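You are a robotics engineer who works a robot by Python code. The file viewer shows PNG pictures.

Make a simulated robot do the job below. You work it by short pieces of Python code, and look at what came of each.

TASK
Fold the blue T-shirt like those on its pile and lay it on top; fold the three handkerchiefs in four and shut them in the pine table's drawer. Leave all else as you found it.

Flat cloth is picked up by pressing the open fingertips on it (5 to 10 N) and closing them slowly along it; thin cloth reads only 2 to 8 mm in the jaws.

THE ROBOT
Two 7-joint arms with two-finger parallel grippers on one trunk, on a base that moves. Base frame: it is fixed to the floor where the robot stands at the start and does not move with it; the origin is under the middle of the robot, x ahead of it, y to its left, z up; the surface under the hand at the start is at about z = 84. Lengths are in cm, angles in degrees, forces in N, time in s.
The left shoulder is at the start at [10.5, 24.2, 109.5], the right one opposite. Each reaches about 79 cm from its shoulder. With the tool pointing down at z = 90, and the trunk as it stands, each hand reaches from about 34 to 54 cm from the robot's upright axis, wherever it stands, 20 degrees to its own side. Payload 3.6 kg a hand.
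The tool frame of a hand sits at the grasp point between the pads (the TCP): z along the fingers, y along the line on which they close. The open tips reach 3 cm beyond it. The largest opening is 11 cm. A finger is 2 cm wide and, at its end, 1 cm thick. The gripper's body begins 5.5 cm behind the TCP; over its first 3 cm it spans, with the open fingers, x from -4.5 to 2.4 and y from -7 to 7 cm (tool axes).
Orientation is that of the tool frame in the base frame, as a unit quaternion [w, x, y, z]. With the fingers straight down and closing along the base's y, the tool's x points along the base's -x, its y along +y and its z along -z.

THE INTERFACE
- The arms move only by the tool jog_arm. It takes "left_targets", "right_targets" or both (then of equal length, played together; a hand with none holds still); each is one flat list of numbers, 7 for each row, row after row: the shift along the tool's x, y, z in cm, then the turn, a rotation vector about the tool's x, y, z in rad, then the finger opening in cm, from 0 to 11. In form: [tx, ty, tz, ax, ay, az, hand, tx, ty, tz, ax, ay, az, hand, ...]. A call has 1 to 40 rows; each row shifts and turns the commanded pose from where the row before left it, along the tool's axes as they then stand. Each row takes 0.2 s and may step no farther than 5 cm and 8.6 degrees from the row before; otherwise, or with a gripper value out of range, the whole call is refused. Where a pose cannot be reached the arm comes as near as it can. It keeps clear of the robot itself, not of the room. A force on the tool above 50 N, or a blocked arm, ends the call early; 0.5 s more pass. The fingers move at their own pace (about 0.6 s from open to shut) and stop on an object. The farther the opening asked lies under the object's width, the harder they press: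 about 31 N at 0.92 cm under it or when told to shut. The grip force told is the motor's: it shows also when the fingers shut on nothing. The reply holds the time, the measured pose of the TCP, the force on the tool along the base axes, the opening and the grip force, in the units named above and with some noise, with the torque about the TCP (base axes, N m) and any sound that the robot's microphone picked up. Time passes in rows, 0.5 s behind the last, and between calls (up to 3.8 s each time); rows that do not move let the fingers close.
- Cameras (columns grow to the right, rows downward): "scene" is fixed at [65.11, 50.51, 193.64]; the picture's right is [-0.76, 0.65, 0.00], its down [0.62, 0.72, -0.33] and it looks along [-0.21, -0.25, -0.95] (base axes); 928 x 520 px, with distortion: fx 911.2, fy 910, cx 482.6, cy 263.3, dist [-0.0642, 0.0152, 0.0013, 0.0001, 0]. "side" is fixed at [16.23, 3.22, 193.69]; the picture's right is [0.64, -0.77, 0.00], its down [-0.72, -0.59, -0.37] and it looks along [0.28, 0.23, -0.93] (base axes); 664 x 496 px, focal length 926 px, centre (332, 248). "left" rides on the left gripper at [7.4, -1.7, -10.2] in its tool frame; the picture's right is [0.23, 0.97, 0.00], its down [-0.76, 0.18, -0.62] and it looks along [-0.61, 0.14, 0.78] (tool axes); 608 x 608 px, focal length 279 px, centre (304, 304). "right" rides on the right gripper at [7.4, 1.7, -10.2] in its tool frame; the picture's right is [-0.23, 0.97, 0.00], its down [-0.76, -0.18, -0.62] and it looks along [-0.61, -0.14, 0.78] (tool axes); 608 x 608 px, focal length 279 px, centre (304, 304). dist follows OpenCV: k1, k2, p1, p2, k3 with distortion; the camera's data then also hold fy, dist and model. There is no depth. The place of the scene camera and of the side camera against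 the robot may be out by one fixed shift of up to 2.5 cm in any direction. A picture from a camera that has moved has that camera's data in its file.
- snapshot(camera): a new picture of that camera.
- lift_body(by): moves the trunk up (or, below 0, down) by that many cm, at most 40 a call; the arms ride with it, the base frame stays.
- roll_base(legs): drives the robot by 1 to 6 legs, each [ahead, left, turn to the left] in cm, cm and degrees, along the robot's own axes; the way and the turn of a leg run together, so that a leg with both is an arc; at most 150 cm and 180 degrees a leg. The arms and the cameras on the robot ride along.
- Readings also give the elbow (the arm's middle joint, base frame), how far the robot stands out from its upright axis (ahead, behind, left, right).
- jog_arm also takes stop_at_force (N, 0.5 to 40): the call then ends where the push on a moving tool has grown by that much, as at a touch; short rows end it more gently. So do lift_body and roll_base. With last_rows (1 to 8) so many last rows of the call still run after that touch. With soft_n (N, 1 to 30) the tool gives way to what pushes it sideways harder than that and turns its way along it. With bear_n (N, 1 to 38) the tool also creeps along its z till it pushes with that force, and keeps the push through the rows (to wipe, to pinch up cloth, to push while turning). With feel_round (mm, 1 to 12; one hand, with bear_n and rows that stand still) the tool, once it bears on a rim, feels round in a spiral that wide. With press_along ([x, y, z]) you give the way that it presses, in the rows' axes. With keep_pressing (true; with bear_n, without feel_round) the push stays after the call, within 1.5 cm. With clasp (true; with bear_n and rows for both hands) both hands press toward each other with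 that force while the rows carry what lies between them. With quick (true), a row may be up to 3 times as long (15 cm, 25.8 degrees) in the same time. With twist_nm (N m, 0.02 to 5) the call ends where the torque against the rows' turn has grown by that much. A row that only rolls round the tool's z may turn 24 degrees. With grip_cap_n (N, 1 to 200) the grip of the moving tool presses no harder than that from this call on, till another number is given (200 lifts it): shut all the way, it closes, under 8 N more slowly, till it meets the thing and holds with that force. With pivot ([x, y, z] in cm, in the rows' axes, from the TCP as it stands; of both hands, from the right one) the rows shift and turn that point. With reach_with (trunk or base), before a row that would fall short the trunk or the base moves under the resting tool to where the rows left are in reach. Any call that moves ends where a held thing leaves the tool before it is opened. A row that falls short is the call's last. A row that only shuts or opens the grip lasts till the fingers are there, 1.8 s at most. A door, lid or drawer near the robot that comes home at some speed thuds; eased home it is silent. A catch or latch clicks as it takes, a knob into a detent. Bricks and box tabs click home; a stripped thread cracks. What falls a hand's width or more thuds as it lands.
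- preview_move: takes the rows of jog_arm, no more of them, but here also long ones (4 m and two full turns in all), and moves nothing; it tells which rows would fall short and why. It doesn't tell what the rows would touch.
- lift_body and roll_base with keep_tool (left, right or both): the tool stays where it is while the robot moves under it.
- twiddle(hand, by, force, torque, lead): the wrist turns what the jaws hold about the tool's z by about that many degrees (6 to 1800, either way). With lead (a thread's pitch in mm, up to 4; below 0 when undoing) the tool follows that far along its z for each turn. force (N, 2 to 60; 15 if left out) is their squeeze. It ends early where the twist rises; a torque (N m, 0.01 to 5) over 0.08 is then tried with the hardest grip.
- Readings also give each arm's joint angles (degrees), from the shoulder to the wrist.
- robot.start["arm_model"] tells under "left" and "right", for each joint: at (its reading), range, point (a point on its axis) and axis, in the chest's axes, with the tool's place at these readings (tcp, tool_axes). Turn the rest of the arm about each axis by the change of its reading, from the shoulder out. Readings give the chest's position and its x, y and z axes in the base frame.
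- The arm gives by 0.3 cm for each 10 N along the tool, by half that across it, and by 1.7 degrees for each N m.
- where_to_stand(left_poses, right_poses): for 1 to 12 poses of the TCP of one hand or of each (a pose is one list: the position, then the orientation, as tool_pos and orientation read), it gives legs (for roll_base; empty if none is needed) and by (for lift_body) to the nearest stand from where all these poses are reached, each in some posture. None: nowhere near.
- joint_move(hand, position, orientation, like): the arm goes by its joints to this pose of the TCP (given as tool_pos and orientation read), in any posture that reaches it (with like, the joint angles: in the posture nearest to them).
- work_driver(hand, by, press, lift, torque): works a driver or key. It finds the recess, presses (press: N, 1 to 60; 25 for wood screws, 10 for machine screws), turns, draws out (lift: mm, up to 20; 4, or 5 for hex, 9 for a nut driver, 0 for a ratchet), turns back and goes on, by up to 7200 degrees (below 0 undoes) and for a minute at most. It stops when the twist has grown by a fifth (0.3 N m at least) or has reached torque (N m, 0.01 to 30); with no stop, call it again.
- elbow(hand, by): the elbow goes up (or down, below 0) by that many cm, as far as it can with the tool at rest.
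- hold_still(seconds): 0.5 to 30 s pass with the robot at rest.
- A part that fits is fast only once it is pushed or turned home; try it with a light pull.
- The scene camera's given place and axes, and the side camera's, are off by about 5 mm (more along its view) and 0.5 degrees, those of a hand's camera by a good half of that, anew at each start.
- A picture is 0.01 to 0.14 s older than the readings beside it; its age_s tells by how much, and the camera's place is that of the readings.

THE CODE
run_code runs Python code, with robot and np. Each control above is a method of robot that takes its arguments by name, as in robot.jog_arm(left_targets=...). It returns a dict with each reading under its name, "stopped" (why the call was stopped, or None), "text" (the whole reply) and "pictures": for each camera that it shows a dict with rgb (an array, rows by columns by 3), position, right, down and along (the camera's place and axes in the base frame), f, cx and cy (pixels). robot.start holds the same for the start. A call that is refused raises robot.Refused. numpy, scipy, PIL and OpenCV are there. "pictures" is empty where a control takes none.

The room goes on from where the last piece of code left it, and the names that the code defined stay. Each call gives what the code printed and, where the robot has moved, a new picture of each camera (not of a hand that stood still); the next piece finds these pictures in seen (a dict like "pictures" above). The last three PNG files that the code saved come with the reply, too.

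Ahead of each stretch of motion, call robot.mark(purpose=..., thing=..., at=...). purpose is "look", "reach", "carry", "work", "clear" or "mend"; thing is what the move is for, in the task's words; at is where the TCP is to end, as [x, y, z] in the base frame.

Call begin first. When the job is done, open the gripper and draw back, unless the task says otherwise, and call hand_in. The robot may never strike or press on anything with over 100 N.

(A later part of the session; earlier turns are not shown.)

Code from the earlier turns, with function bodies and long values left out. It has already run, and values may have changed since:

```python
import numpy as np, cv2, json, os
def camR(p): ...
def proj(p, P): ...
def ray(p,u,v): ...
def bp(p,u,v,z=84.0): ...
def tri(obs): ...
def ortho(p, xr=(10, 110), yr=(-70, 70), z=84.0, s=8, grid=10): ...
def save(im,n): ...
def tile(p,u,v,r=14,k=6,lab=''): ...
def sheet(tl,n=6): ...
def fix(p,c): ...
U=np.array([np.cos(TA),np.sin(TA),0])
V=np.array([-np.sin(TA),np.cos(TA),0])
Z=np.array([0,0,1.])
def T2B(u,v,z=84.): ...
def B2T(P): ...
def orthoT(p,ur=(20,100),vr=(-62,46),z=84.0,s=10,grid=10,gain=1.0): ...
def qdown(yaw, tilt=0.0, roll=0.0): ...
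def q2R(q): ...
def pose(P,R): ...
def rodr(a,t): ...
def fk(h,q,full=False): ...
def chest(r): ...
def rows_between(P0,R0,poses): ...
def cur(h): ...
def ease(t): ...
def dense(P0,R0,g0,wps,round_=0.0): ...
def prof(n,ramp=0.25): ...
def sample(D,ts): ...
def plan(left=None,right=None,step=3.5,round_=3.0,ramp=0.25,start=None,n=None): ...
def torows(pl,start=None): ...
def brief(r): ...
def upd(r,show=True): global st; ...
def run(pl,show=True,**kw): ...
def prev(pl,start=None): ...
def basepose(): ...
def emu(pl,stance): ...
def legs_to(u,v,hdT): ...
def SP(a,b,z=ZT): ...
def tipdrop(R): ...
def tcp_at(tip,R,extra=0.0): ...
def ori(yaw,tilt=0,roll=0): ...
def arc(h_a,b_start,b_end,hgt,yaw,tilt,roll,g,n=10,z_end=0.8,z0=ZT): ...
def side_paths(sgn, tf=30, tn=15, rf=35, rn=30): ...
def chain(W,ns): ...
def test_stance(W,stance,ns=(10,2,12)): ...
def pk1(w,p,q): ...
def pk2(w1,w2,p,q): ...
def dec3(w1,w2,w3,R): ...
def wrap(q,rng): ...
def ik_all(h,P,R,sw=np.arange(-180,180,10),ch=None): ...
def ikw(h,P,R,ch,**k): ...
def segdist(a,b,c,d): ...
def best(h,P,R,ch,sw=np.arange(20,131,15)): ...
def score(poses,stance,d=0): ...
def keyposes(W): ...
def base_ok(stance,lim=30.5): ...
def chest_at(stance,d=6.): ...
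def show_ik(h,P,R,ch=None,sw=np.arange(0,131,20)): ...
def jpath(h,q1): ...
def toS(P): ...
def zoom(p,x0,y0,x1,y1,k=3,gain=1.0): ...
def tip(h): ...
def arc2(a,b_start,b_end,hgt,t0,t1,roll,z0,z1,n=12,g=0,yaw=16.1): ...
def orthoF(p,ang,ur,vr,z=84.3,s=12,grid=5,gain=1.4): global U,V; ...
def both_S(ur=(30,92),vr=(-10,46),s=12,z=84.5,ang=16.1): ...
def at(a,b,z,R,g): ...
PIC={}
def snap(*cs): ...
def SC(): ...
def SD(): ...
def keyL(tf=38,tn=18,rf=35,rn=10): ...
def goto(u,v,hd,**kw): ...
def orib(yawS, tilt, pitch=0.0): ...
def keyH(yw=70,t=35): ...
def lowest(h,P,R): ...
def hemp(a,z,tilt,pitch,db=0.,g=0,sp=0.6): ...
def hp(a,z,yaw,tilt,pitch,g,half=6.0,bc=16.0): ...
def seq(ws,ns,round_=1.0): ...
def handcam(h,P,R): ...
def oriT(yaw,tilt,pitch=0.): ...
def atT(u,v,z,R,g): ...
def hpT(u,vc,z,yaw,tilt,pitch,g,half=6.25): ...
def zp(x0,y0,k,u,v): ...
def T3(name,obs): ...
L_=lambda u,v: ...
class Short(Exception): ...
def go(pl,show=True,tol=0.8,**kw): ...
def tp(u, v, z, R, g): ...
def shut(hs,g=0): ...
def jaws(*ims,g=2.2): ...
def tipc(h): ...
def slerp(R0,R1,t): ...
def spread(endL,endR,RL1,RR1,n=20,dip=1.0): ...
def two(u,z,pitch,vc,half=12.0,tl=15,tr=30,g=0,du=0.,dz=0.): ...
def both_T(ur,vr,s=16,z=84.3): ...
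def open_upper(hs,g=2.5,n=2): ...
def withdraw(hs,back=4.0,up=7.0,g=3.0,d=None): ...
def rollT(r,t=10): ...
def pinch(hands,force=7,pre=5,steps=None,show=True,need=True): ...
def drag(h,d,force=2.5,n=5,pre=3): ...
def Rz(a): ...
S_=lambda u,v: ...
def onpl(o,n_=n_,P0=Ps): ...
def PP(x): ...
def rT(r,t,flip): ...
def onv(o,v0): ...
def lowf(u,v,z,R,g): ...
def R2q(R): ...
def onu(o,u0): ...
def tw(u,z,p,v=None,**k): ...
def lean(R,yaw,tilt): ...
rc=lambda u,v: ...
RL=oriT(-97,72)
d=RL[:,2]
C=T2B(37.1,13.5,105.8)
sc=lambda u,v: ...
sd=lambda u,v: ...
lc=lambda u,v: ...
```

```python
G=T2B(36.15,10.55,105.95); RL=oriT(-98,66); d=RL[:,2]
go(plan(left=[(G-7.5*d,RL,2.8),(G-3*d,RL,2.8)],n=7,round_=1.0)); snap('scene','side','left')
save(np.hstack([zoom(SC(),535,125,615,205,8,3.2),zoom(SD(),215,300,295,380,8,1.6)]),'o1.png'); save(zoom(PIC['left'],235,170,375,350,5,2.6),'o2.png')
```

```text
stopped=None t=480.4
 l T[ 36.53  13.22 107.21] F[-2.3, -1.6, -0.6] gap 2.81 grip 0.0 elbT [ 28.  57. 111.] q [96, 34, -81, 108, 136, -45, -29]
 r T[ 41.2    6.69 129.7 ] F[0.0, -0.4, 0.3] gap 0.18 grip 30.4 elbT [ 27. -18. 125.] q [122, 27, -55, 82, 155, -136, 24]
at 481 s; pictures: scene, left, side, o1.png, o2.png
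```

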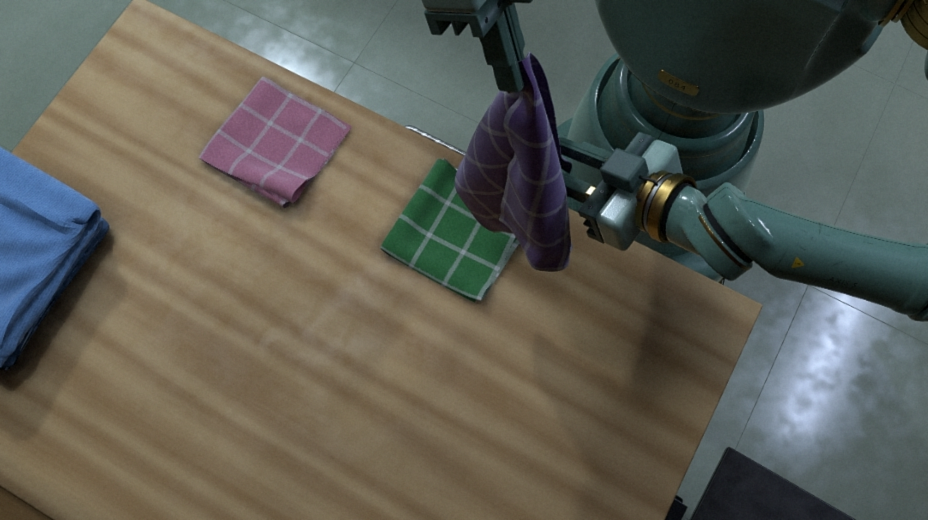

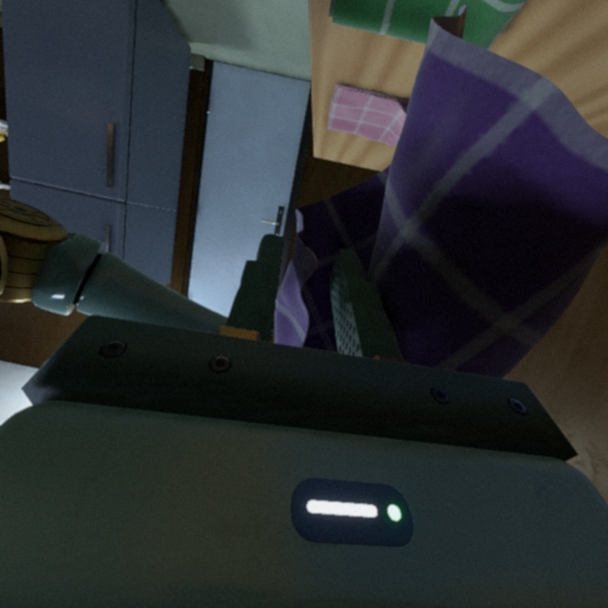

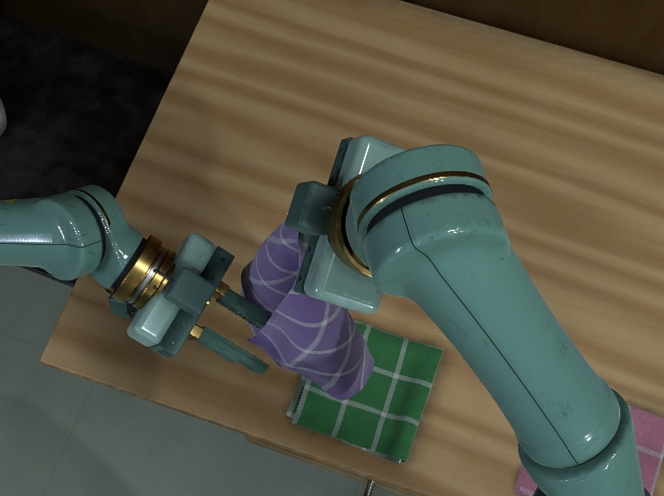

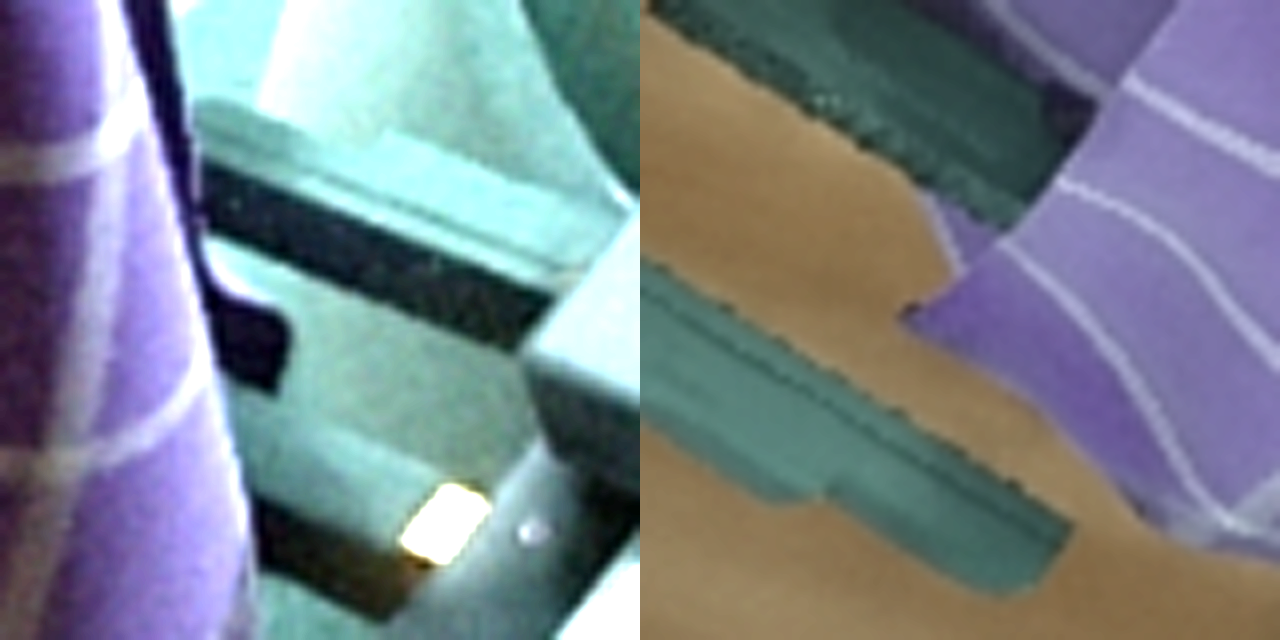

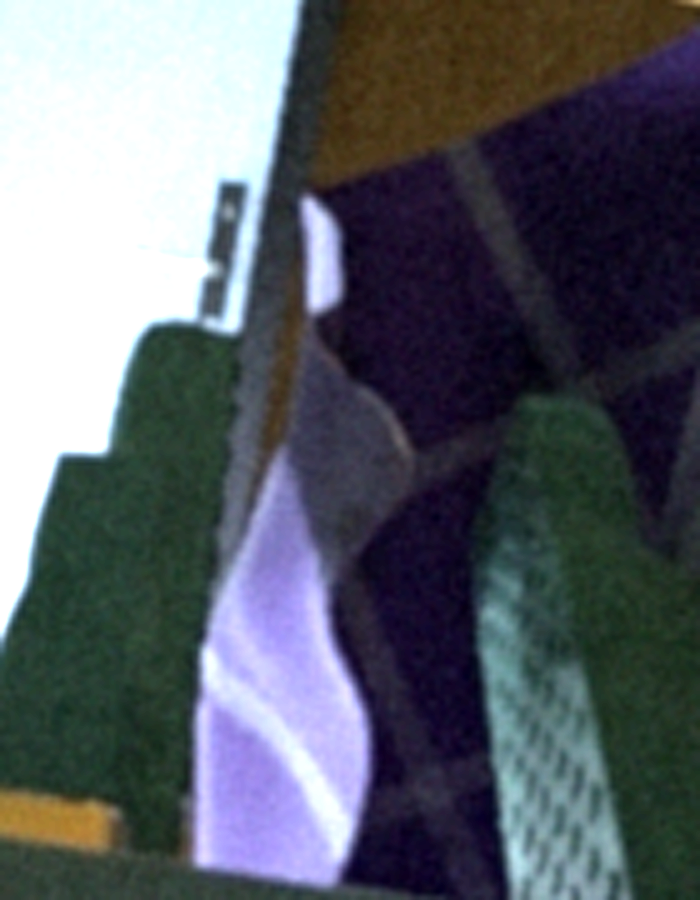

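```python
r=shut(['left'])
if r['left_finger_gap']<0.08: raise Short('empty')
print(np.linalg.norm(tipc('left')-tipc('right')))
robot.mark(purpose='work',thing='purple handkerchief',at=[float(x) for x in T2B(35,37.5,119)])
pl=spread((35,25+12.6,116),(35,25-12.6,116),oriT(-90,10,10),oriT(90,10,10),n=18)
go(pl); snap('scene','side','left','right'); save(zoom(SC(),520,70,860,380,3,2.8),'o1.png')
```

```text
stopped=None t=481.7
 l T[ 36.51  13.18 107.16] F[-2.3, -1.4, -0.6] gap 0.18 grip 30.7 elbT [ 28.  57. 111.] q [96, 34, -81, 108, 136, -45, -29]
 r T[ 41.2    6.68 129.7 ] F[0.1, -0.6, 0.1] gap 0.18 grip 31.3 elbT [ 27. -18. 125.] q [122, 27, -55, 82, 155, -136, 24]
22.0356886778068
stopped=None t=486.1
 l T[ 34.53  38.06 119.08] F[-0.8, -0.5, -0.9] gap 0.18 grip 31.4 elbT [ 17.  64. 129.] q [146, 51, -98, 111, 158, -112, 8]
 r T[ 34.44  11.96 119.02] F[-0.1, 0.0, -0.1] gap 0.18 grip 30.6 elbT [ 28. -17. 124.] q [119, 24, -66, 103, 154, -132, 42]
at 487 s; pictures: scene, right, left, side, o1.png
```

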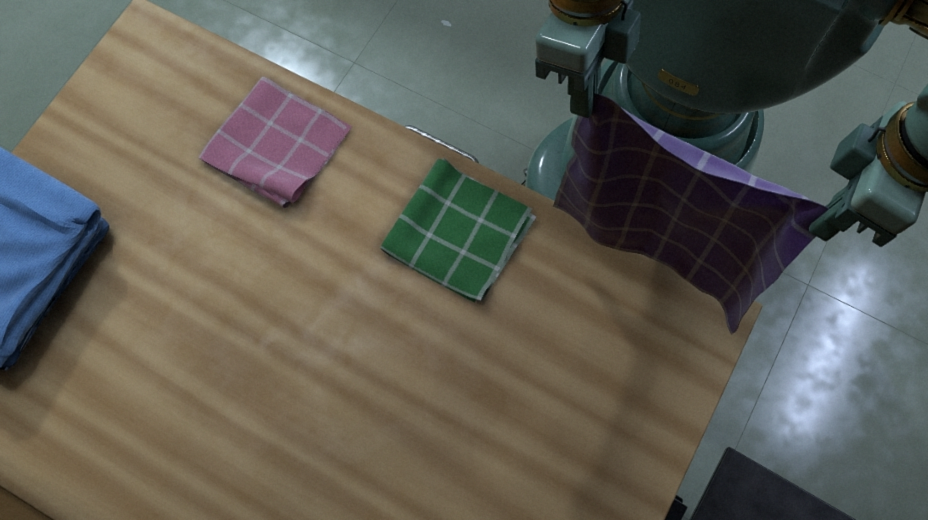

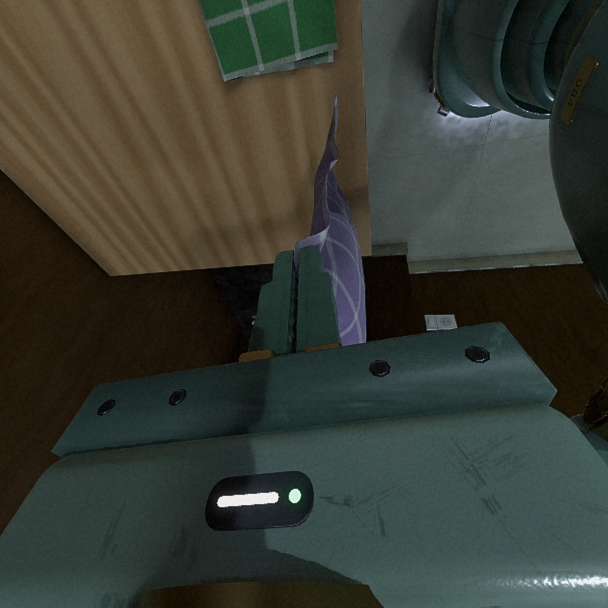

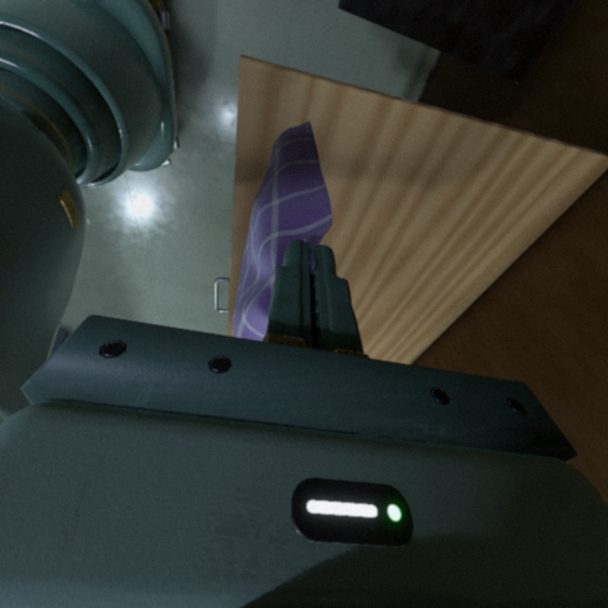

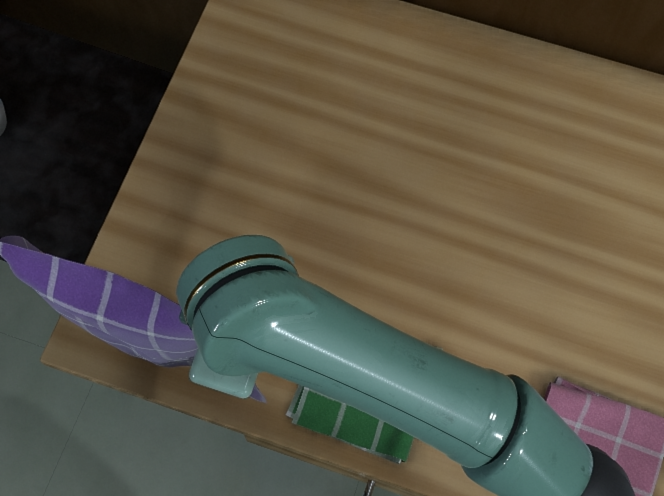

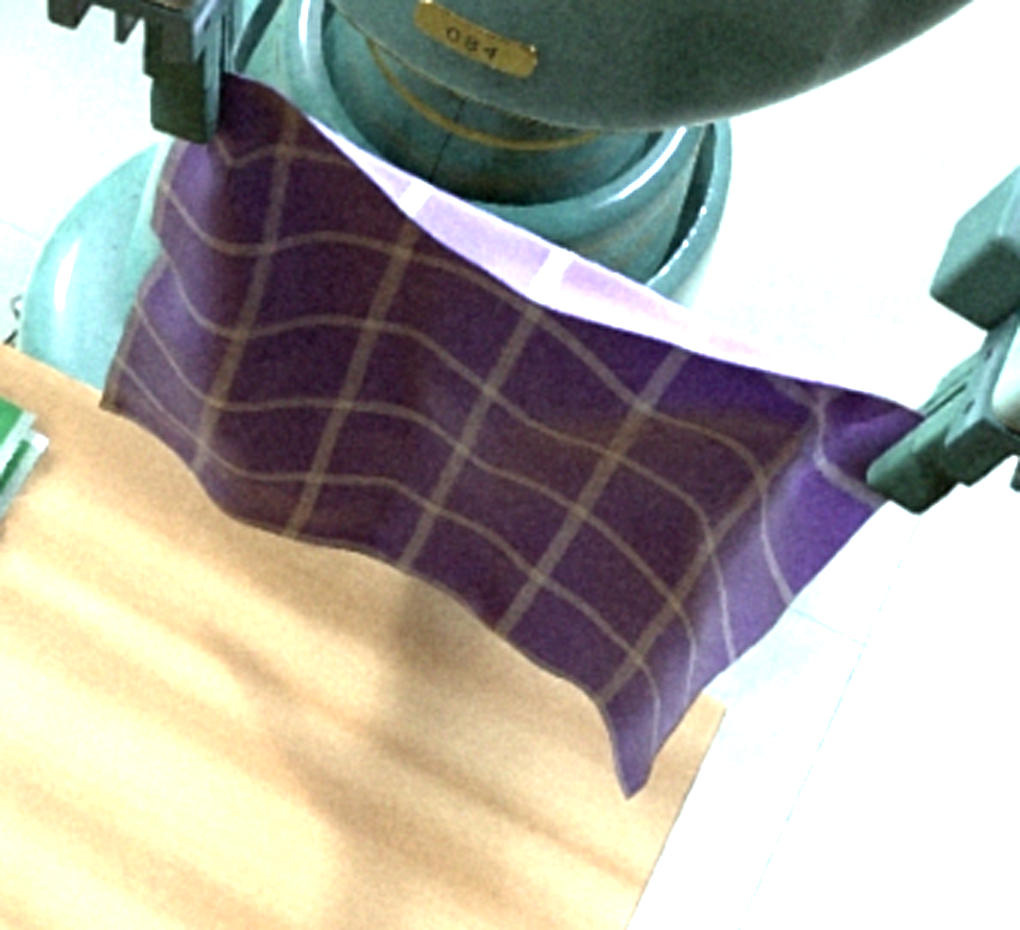

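```python
H=13.1; vc=28.6; TR=10
def tw(u,z,p,v=None,**k): return two(u,z,p,vc if v is None else v,H,6,6,**k)
w1=[tw(26,114.5,10,vc-1),tw(25,112,10),tw(25,107.5,10)]
pl=seq([w1],[9],round_=2.0)
robot.mark(purpose='work',thing='purple handkerchief',at=[float(x) for x in tw(58.8,89,10)[0][0]])
go(pl); snap('scene','side','left'); save(zoom(SC(),560,20,900,330,3,2.8),'o1.png')
```

```text
stopped=None t=489.3
 l T[ 24.53  42.08 110.32] F[-0.6, -0.4, -0.6] gap 0.18 grip 31.3 elbT [ 10.  70. 123.] q [149, 70, -102, 141, 153, -109, 16]
 r T[ 24.45  15.14 110.39] F[0.3, 0.0, -0.1] gap 0.18 grip 30.9 elbT [ 29. -14. 124.] q [119, 19, -72, 126, 146, -118, 59]
at 490 s; pictures: scene, right, left, side, o1.png
```

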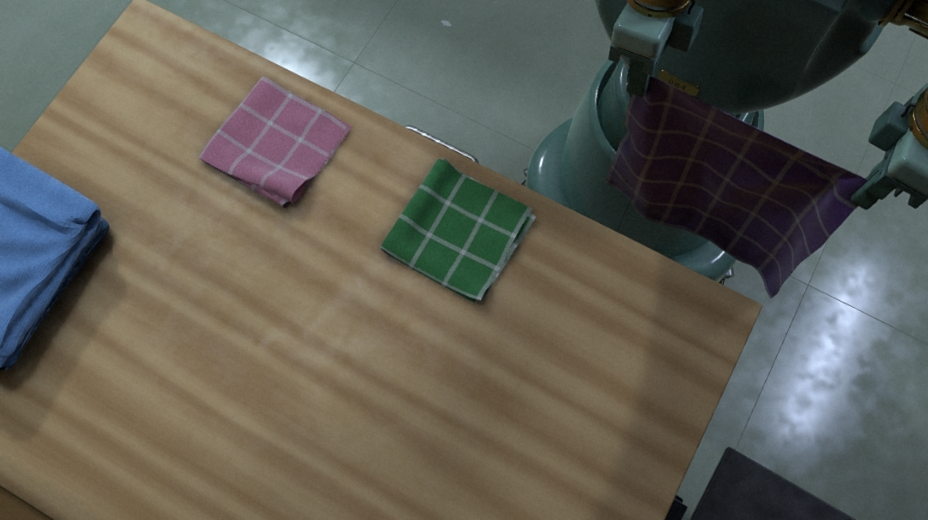

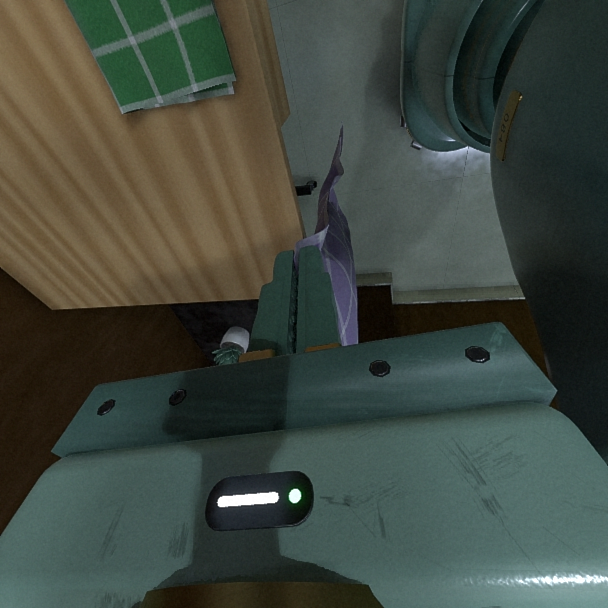

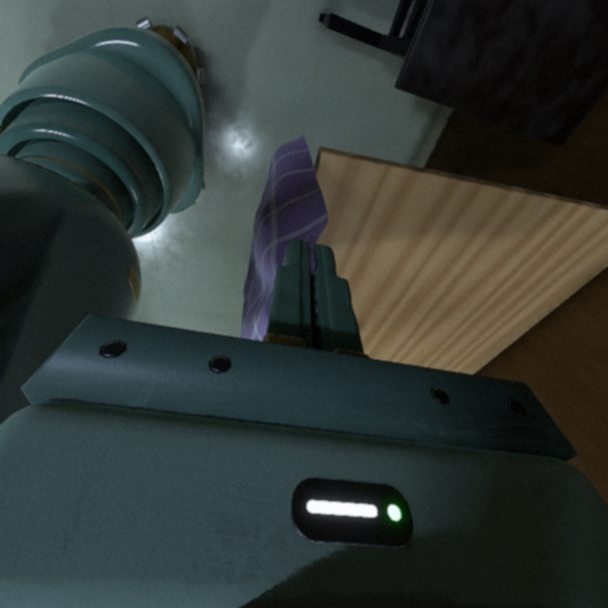

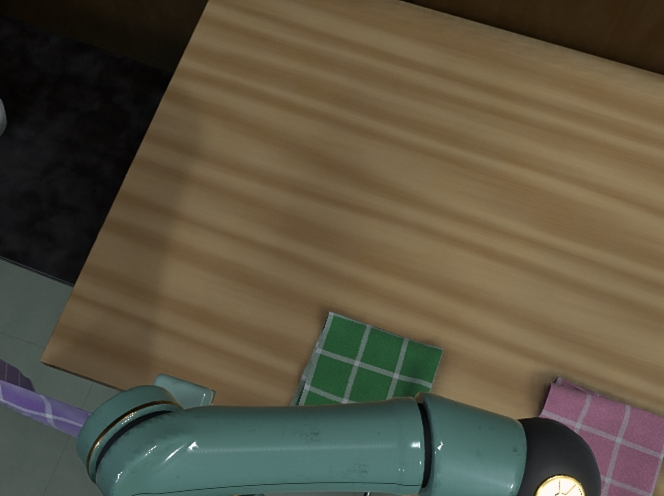

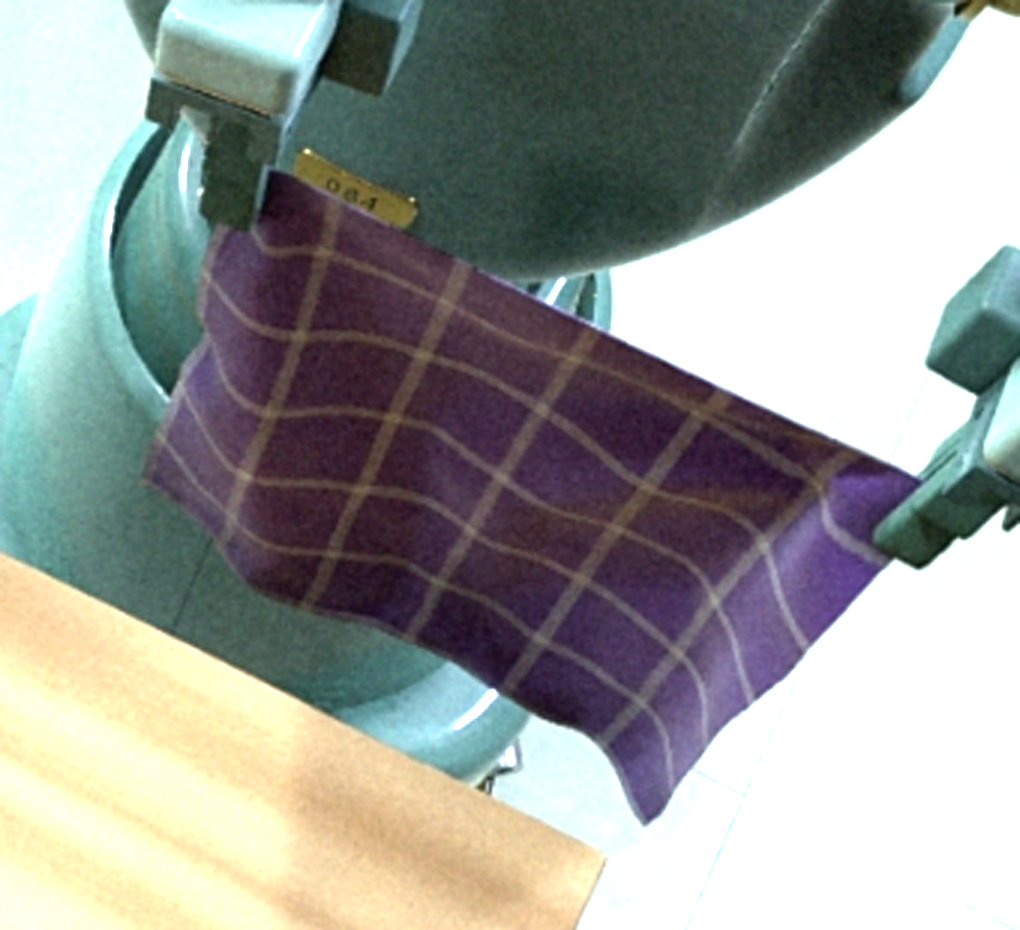

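```python
w2=[tw(34,106.5,10,vc+0.8),tw(44,102.5,10,vc+0.5),tw(53,95,10),tw(58.8,89,10)]
pl=seq([w2],[18],round_=2.0); go(pl); snap('scene','side'); both_T((26,66),(8,48),15)
```

```text
stopped=None t=494.5
 l T[58.31 42.01 91.94] F[-0.6, -0.1, -0.5] gap 0.18 grip 30.5 elbT [ 29.  56. 114.] q [102, 32, -98, 63, 119, -86, -35]
 r T[58.44 15.07 91.99] F[0.2, -0.2, 0.0] gap 0.18 grip 30.5 elbT [ 31.  -3. 108.] q [88, -3, -60, 41, 90, -106, -19]
at 495 s; pictures: scene, right, left, side, o1.png
```

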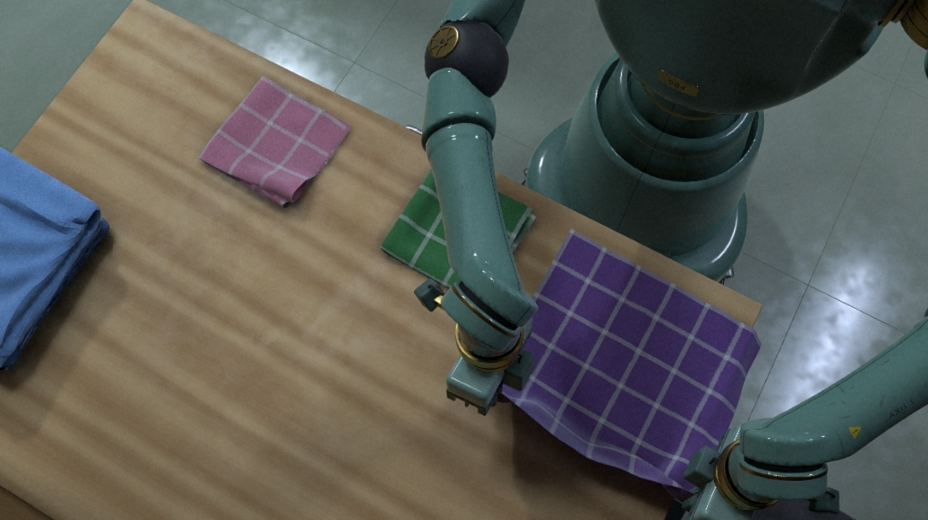

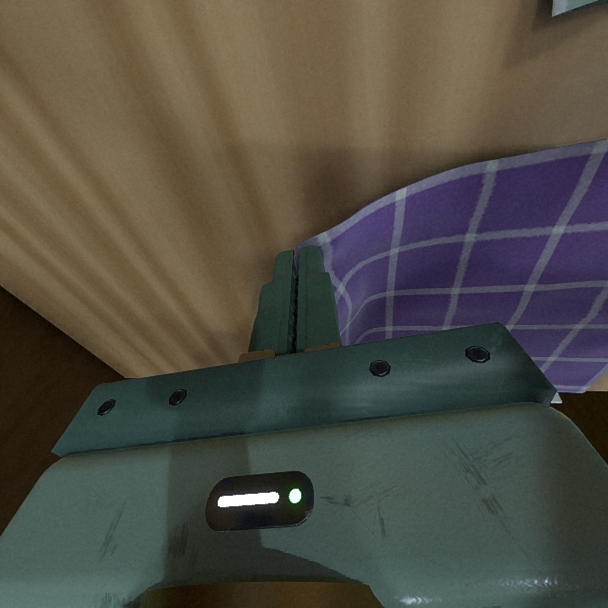

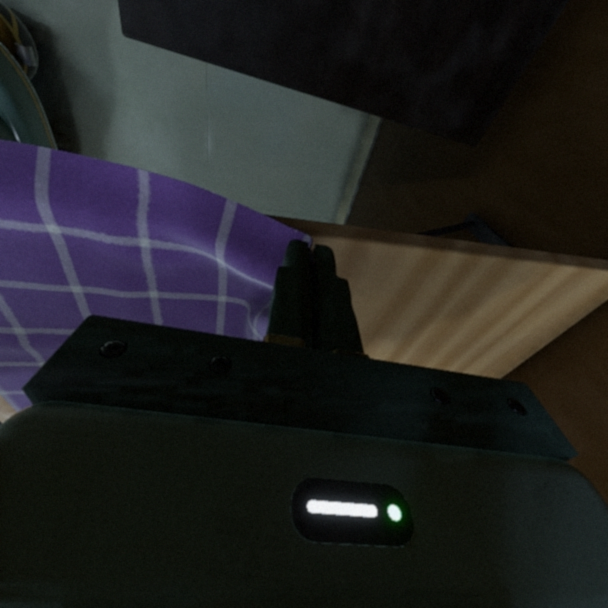

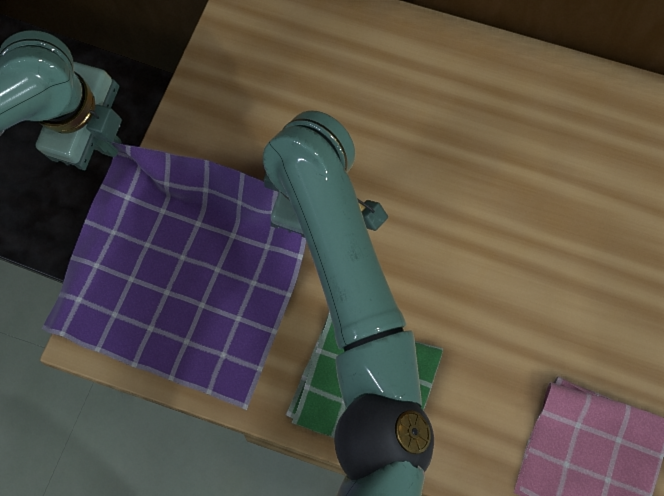

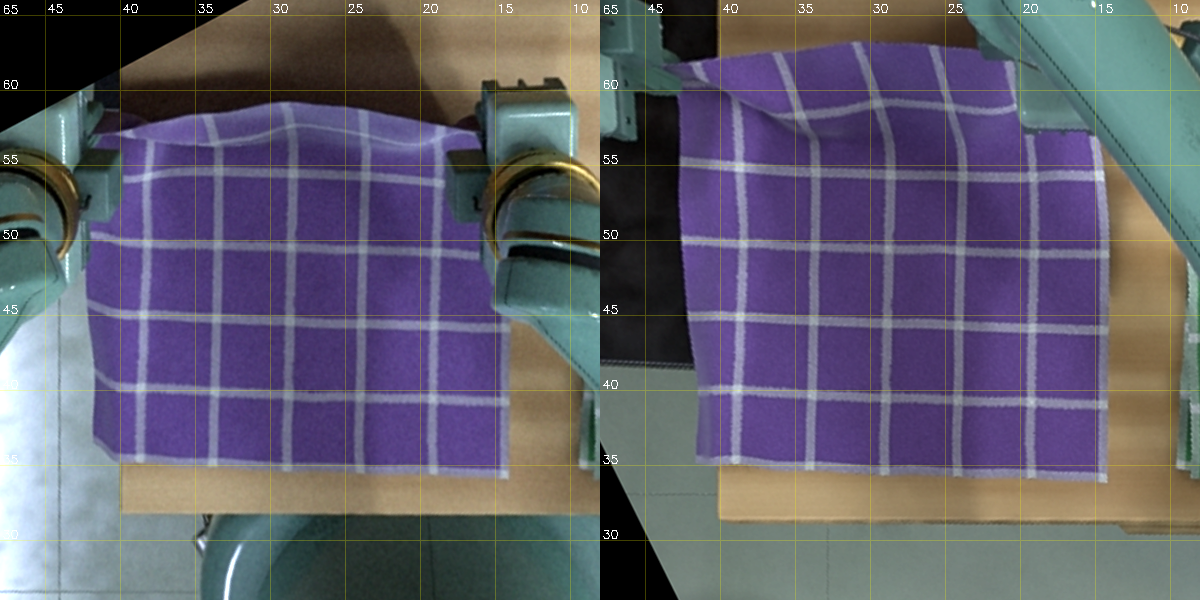

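```python
robot.mark(purpose='work',thing='purple handkerchief',at=[float(x) for x in tw(37.5,86.3,50,du=0.7)[0][0]])
pl=seq([[tw(57,92,10),tw(53.8,93.8,20,du=0.2)]],[5],round_=2.0); go(pl,show=False)
r=upd(robot.roll_base(legs=[[-7,0,0]]),False); print(B2T(basepose()[0]),basepose()[1]-20.8)
vc=28.9
pl=seq([[tw(40.8,90.5,42,du=0.6),tw(37.5,86.3,50,du=0.7)]],[8],round_=2.0); go(pl); snap('scene','side','left','right'); both_T((26,56),(8,48),15); 
```

```text
[-15.67487026  17.73192156   0.        ] -0.6999999999999993
stopped=None t=500.4
 l T[35.88 42.3  88.19] F[-1.2, 0.1, -1.3] gap 0.18 grip 31.1 elbT [  9.  69. 109.] q [88, 65, -104, 130, 34, -69, 18]
 r T[34.43 15.49 88.25] F[1.3, -1.0, -0.8] gap 0.18 grip 30.6 elbT [ 18. -15.  96.] q [65, 21, -80, 119, 45, -112, 28]
at 501 s; pictures: scene, right, left, side, o1.png
```

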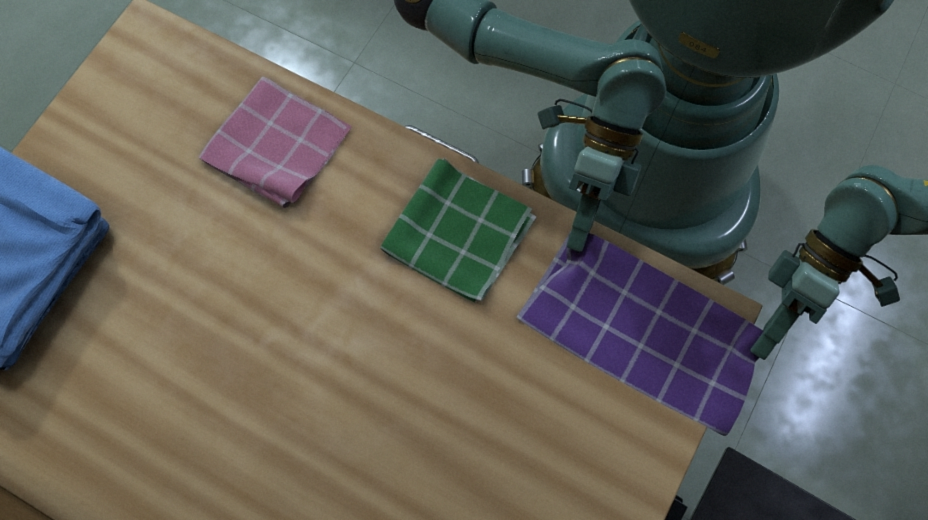

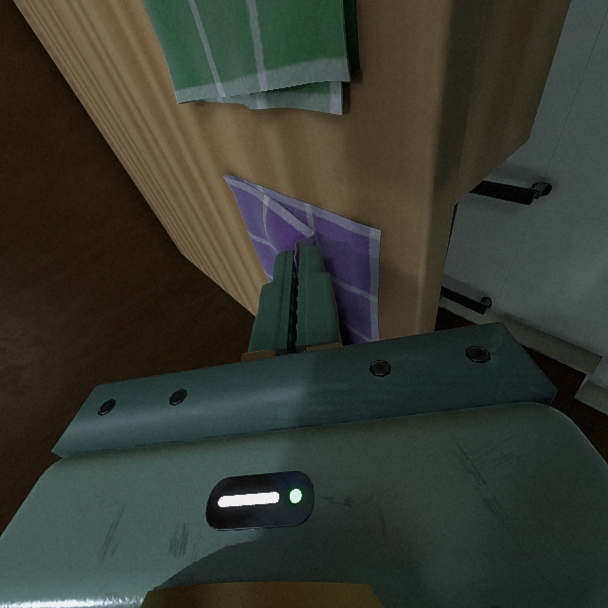

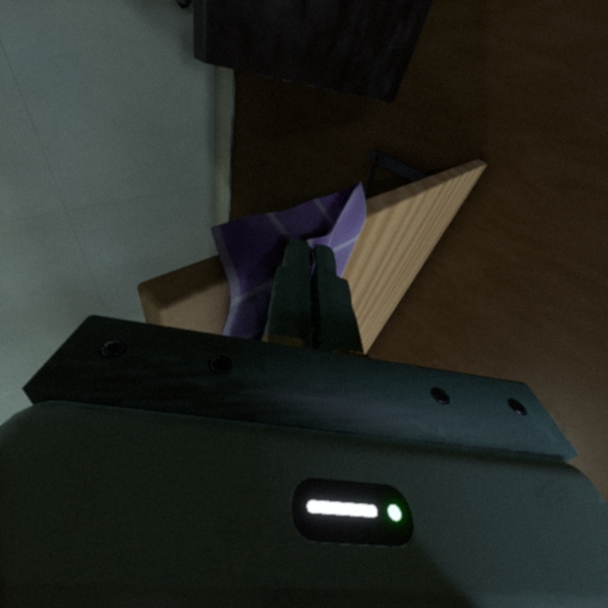

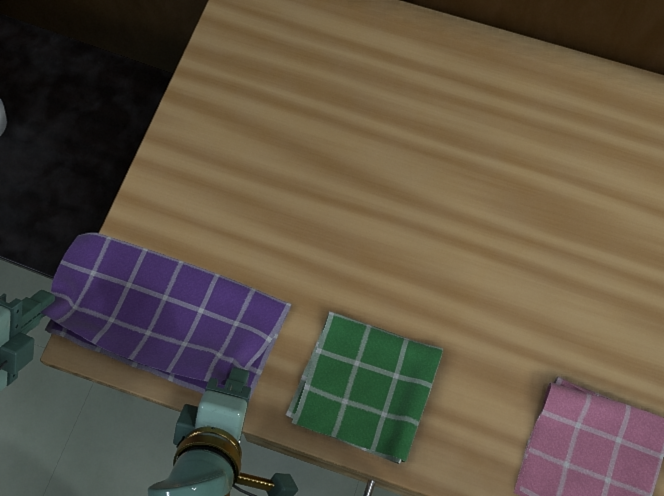

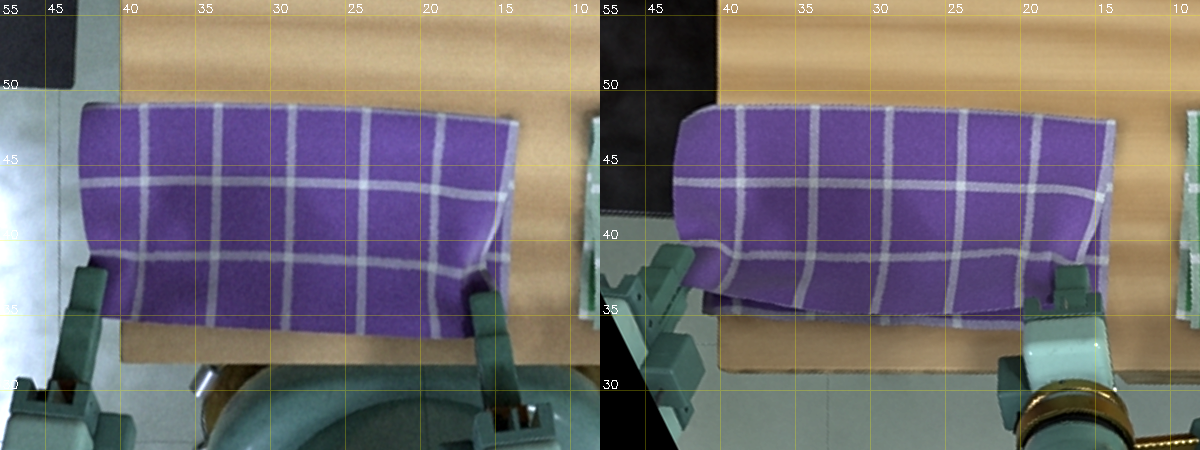

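```python
pl=plan(left=[tp(38.0,vc+H-0.2,85.7,oriT(-90,4,50),0)],right=[tp(36.8,vc-H-0.3,85.5,oriT(90,-8,50),0)],n=3); go(pl,show=False)
robot.mark(purpose='clear',thing='purple handkerchief',at=[float(x) for x in T2B(38,-10,103)])
go(open_upper(['left','right']),show=False)
PL,RL=cur('left'); PR,RR=cur('right'); uc=42.0; RC=rT(-98,15,1)
wl=[(PL+V*4.5+Z*0.2,RL,3),tp(39.5,51,86,slerp(RL,RC,0.65),5),lowf(uc-1,47.0,79.9,RC,7)]
wr=[(PR-V*2.5-U*2.5+Z*0.2,RR,3),(PR-V*4.5-U*2.5+Z*4,RR,3),tp(38,-12,100,oriT(60,15,15),3)]
robot.mark(purpose='reach',thing='purple handkerchief',at=[float(x) for x in wl[-1][0]])
pl=plan(left=wl,right=wr,n=18,round_=2.0); go(pl); snap('scene','side','left'); both_T((26,56),(8,52),14)
save(zoom(PIC['left'],150,60,460,380,3,2.6),'o2.png')
```

```text
stopped=None t=507.5
 l T[40.27 50.35 82.98] F[-2.7, -1.2, -1.1] gap 6.99 grip 0.0 elbT [12. 59. 94.] q [49, 36, -34, 30, -70, 118, -63]
 r T[ 36.82 -12.7  102.59] F[0.8, -0.5, -0.3] gap 3.08 grip 0.1 elbT [ 10. -30. 102.] q [61, 52, -23, 112, 118, -128, 23]
at 507 s; pictures: scene, right, left, side, o1.png, o2.png
```

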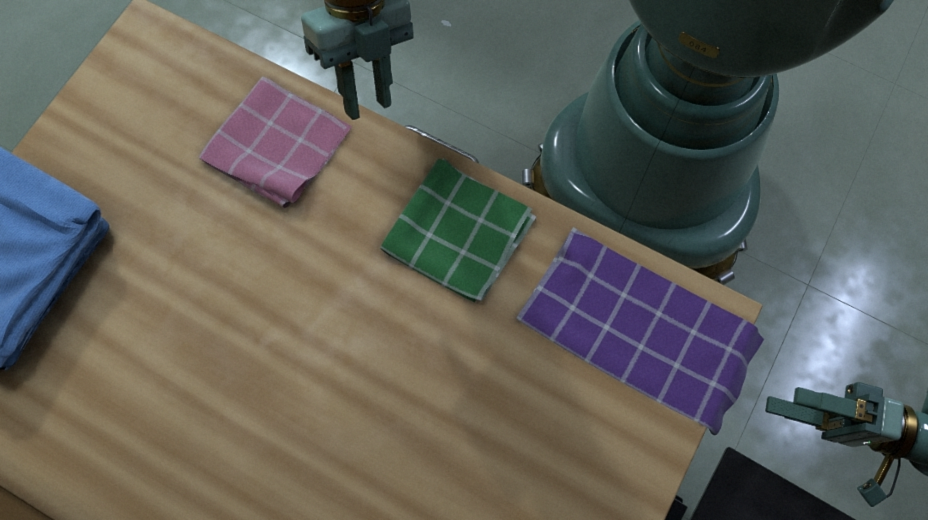

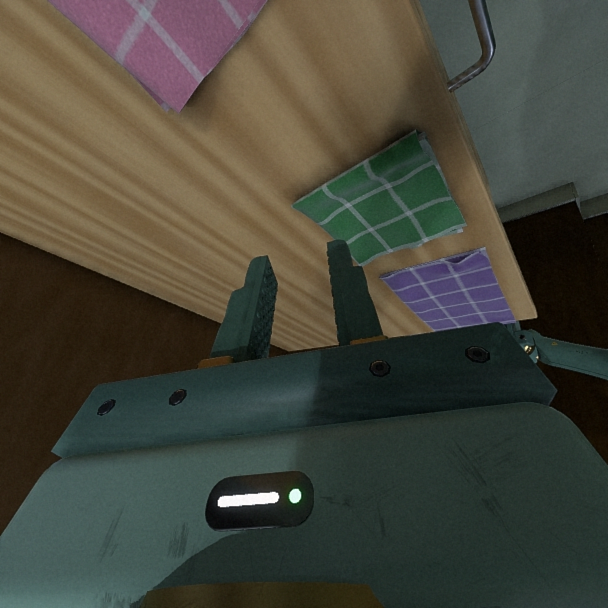

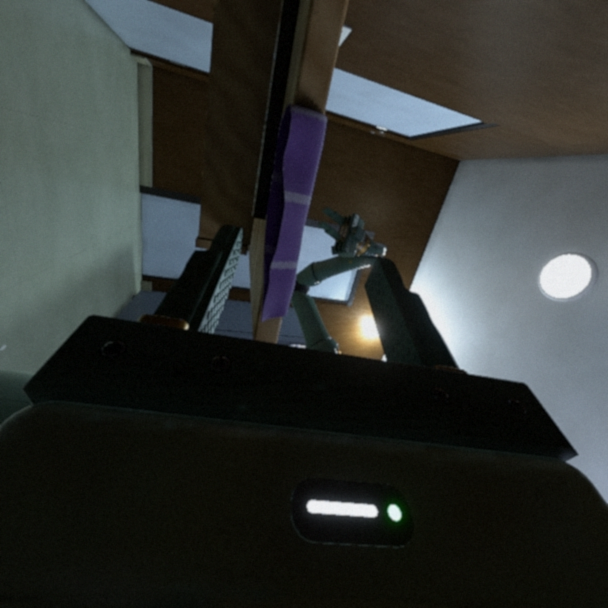

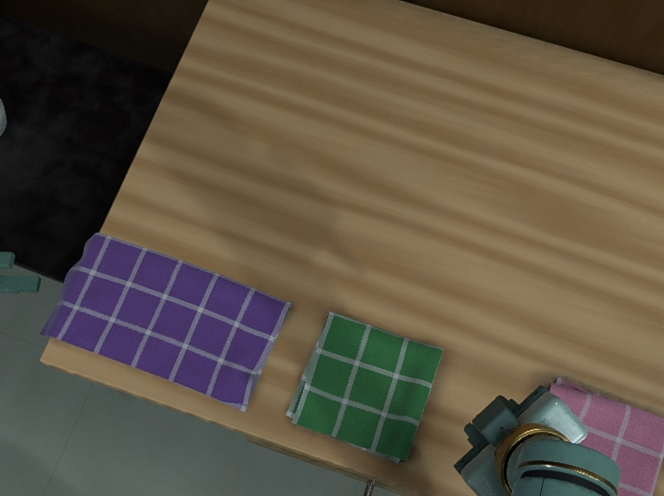

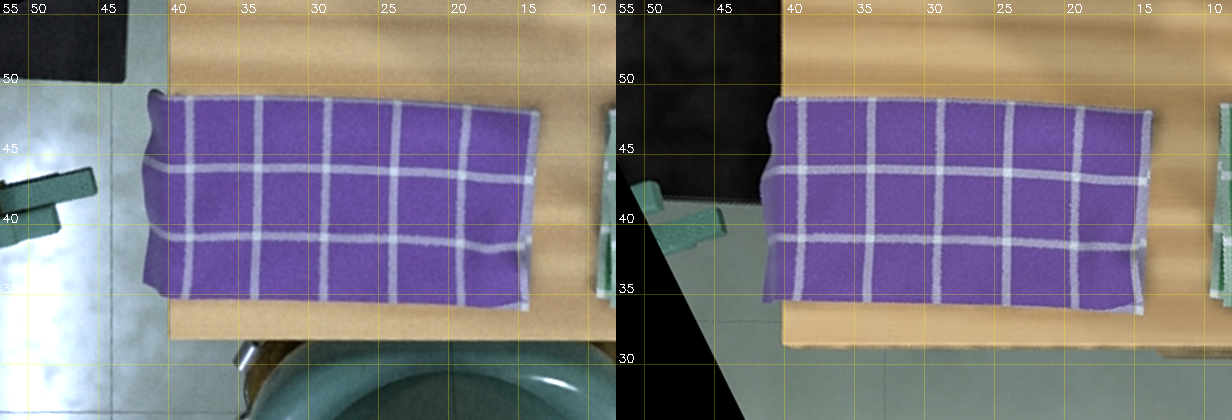

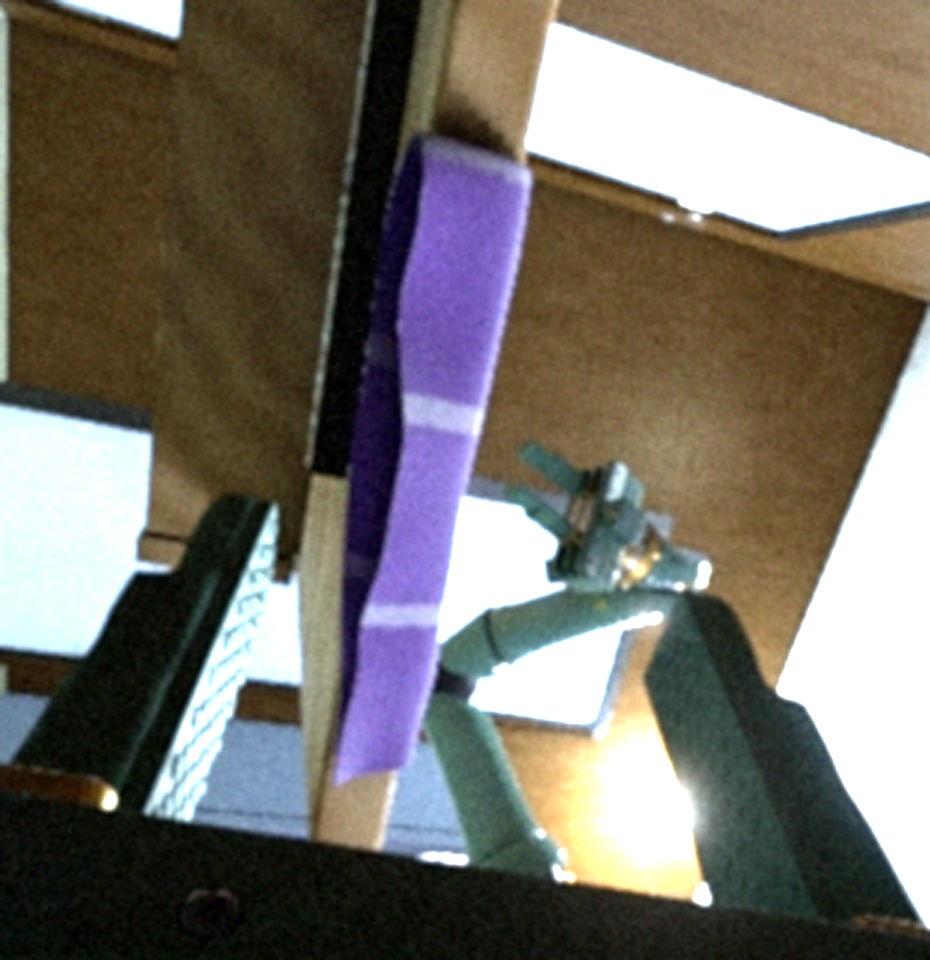

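```python
def upf(u,v,z,R,g):
    y=R[:,1]*np.sign(R[2,1]); return (T2B(u,v,z)-y*g/2-3*R[:,2],R,g)
RD=rT(-85,15,1); uc=41.9
robot.mark(purpose='work',thing='purple handkerchief',at=[float(x) for x in upf(uc,39.2,84.7,RD,6)[0]])
go(plan(left=[upf(uc,43,86.2,RD,6),upf(uc,38.0,86.0,RD,6),upf(uc,38.0,85.0,RD,6)],n=8,round_=0.8),stop_at_force=5)
r=drag('left',V*1.2,force=2.5,n=4,pre=4); snap('scene','side','left'); both_T((26,56),(8,52),14)
save(zoom(PIC['left'],150,60,460,380,3,2.6),'o2.png')
P,R=cur('left'); y=R[:,1]*np.sign(R[2,1]); print('upper tip',B2T(P+3*R[:,2]+y*3))
```

```text
stopped=None t=511.8
 l T[41.05 41.11 82.21] F[-2.9, -1.5, -1.1] gap 5.98 grip 0.0 elbT [ 8. 59. 92.] q [39, 37, -30, 61, -69, 83, -36]
 r T[ 36.8  -12.74 102.61] F[0.8, -0.4, -0.3] gap 3.08 grip 0.1 elbT [ 10. -30. 102.] q [61, 52, -23, 112, 118, -128, 23]
stopped=None t=513.9
 l T[41.08 42.25 81.63] F[-2.9, -1.8, 2.0] gap 6.03 grip 1.3 elbT [ 9. 59. 92.] q [40, 37, -31, 58, -69, 86, -40]
 r T[ 36.75 -12.75 102.61] F[0.6, -0.5, -0.1] gap 3.08 grip 0.0 elbT [ 10. -30. 102.] q [61, 52, -23, 112, 118, -128, 23]
upper tip [41.86606447 39.10694046 84.37368708]
at 514 s; pictures: scene, left, side, o1.png, o2.png
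```

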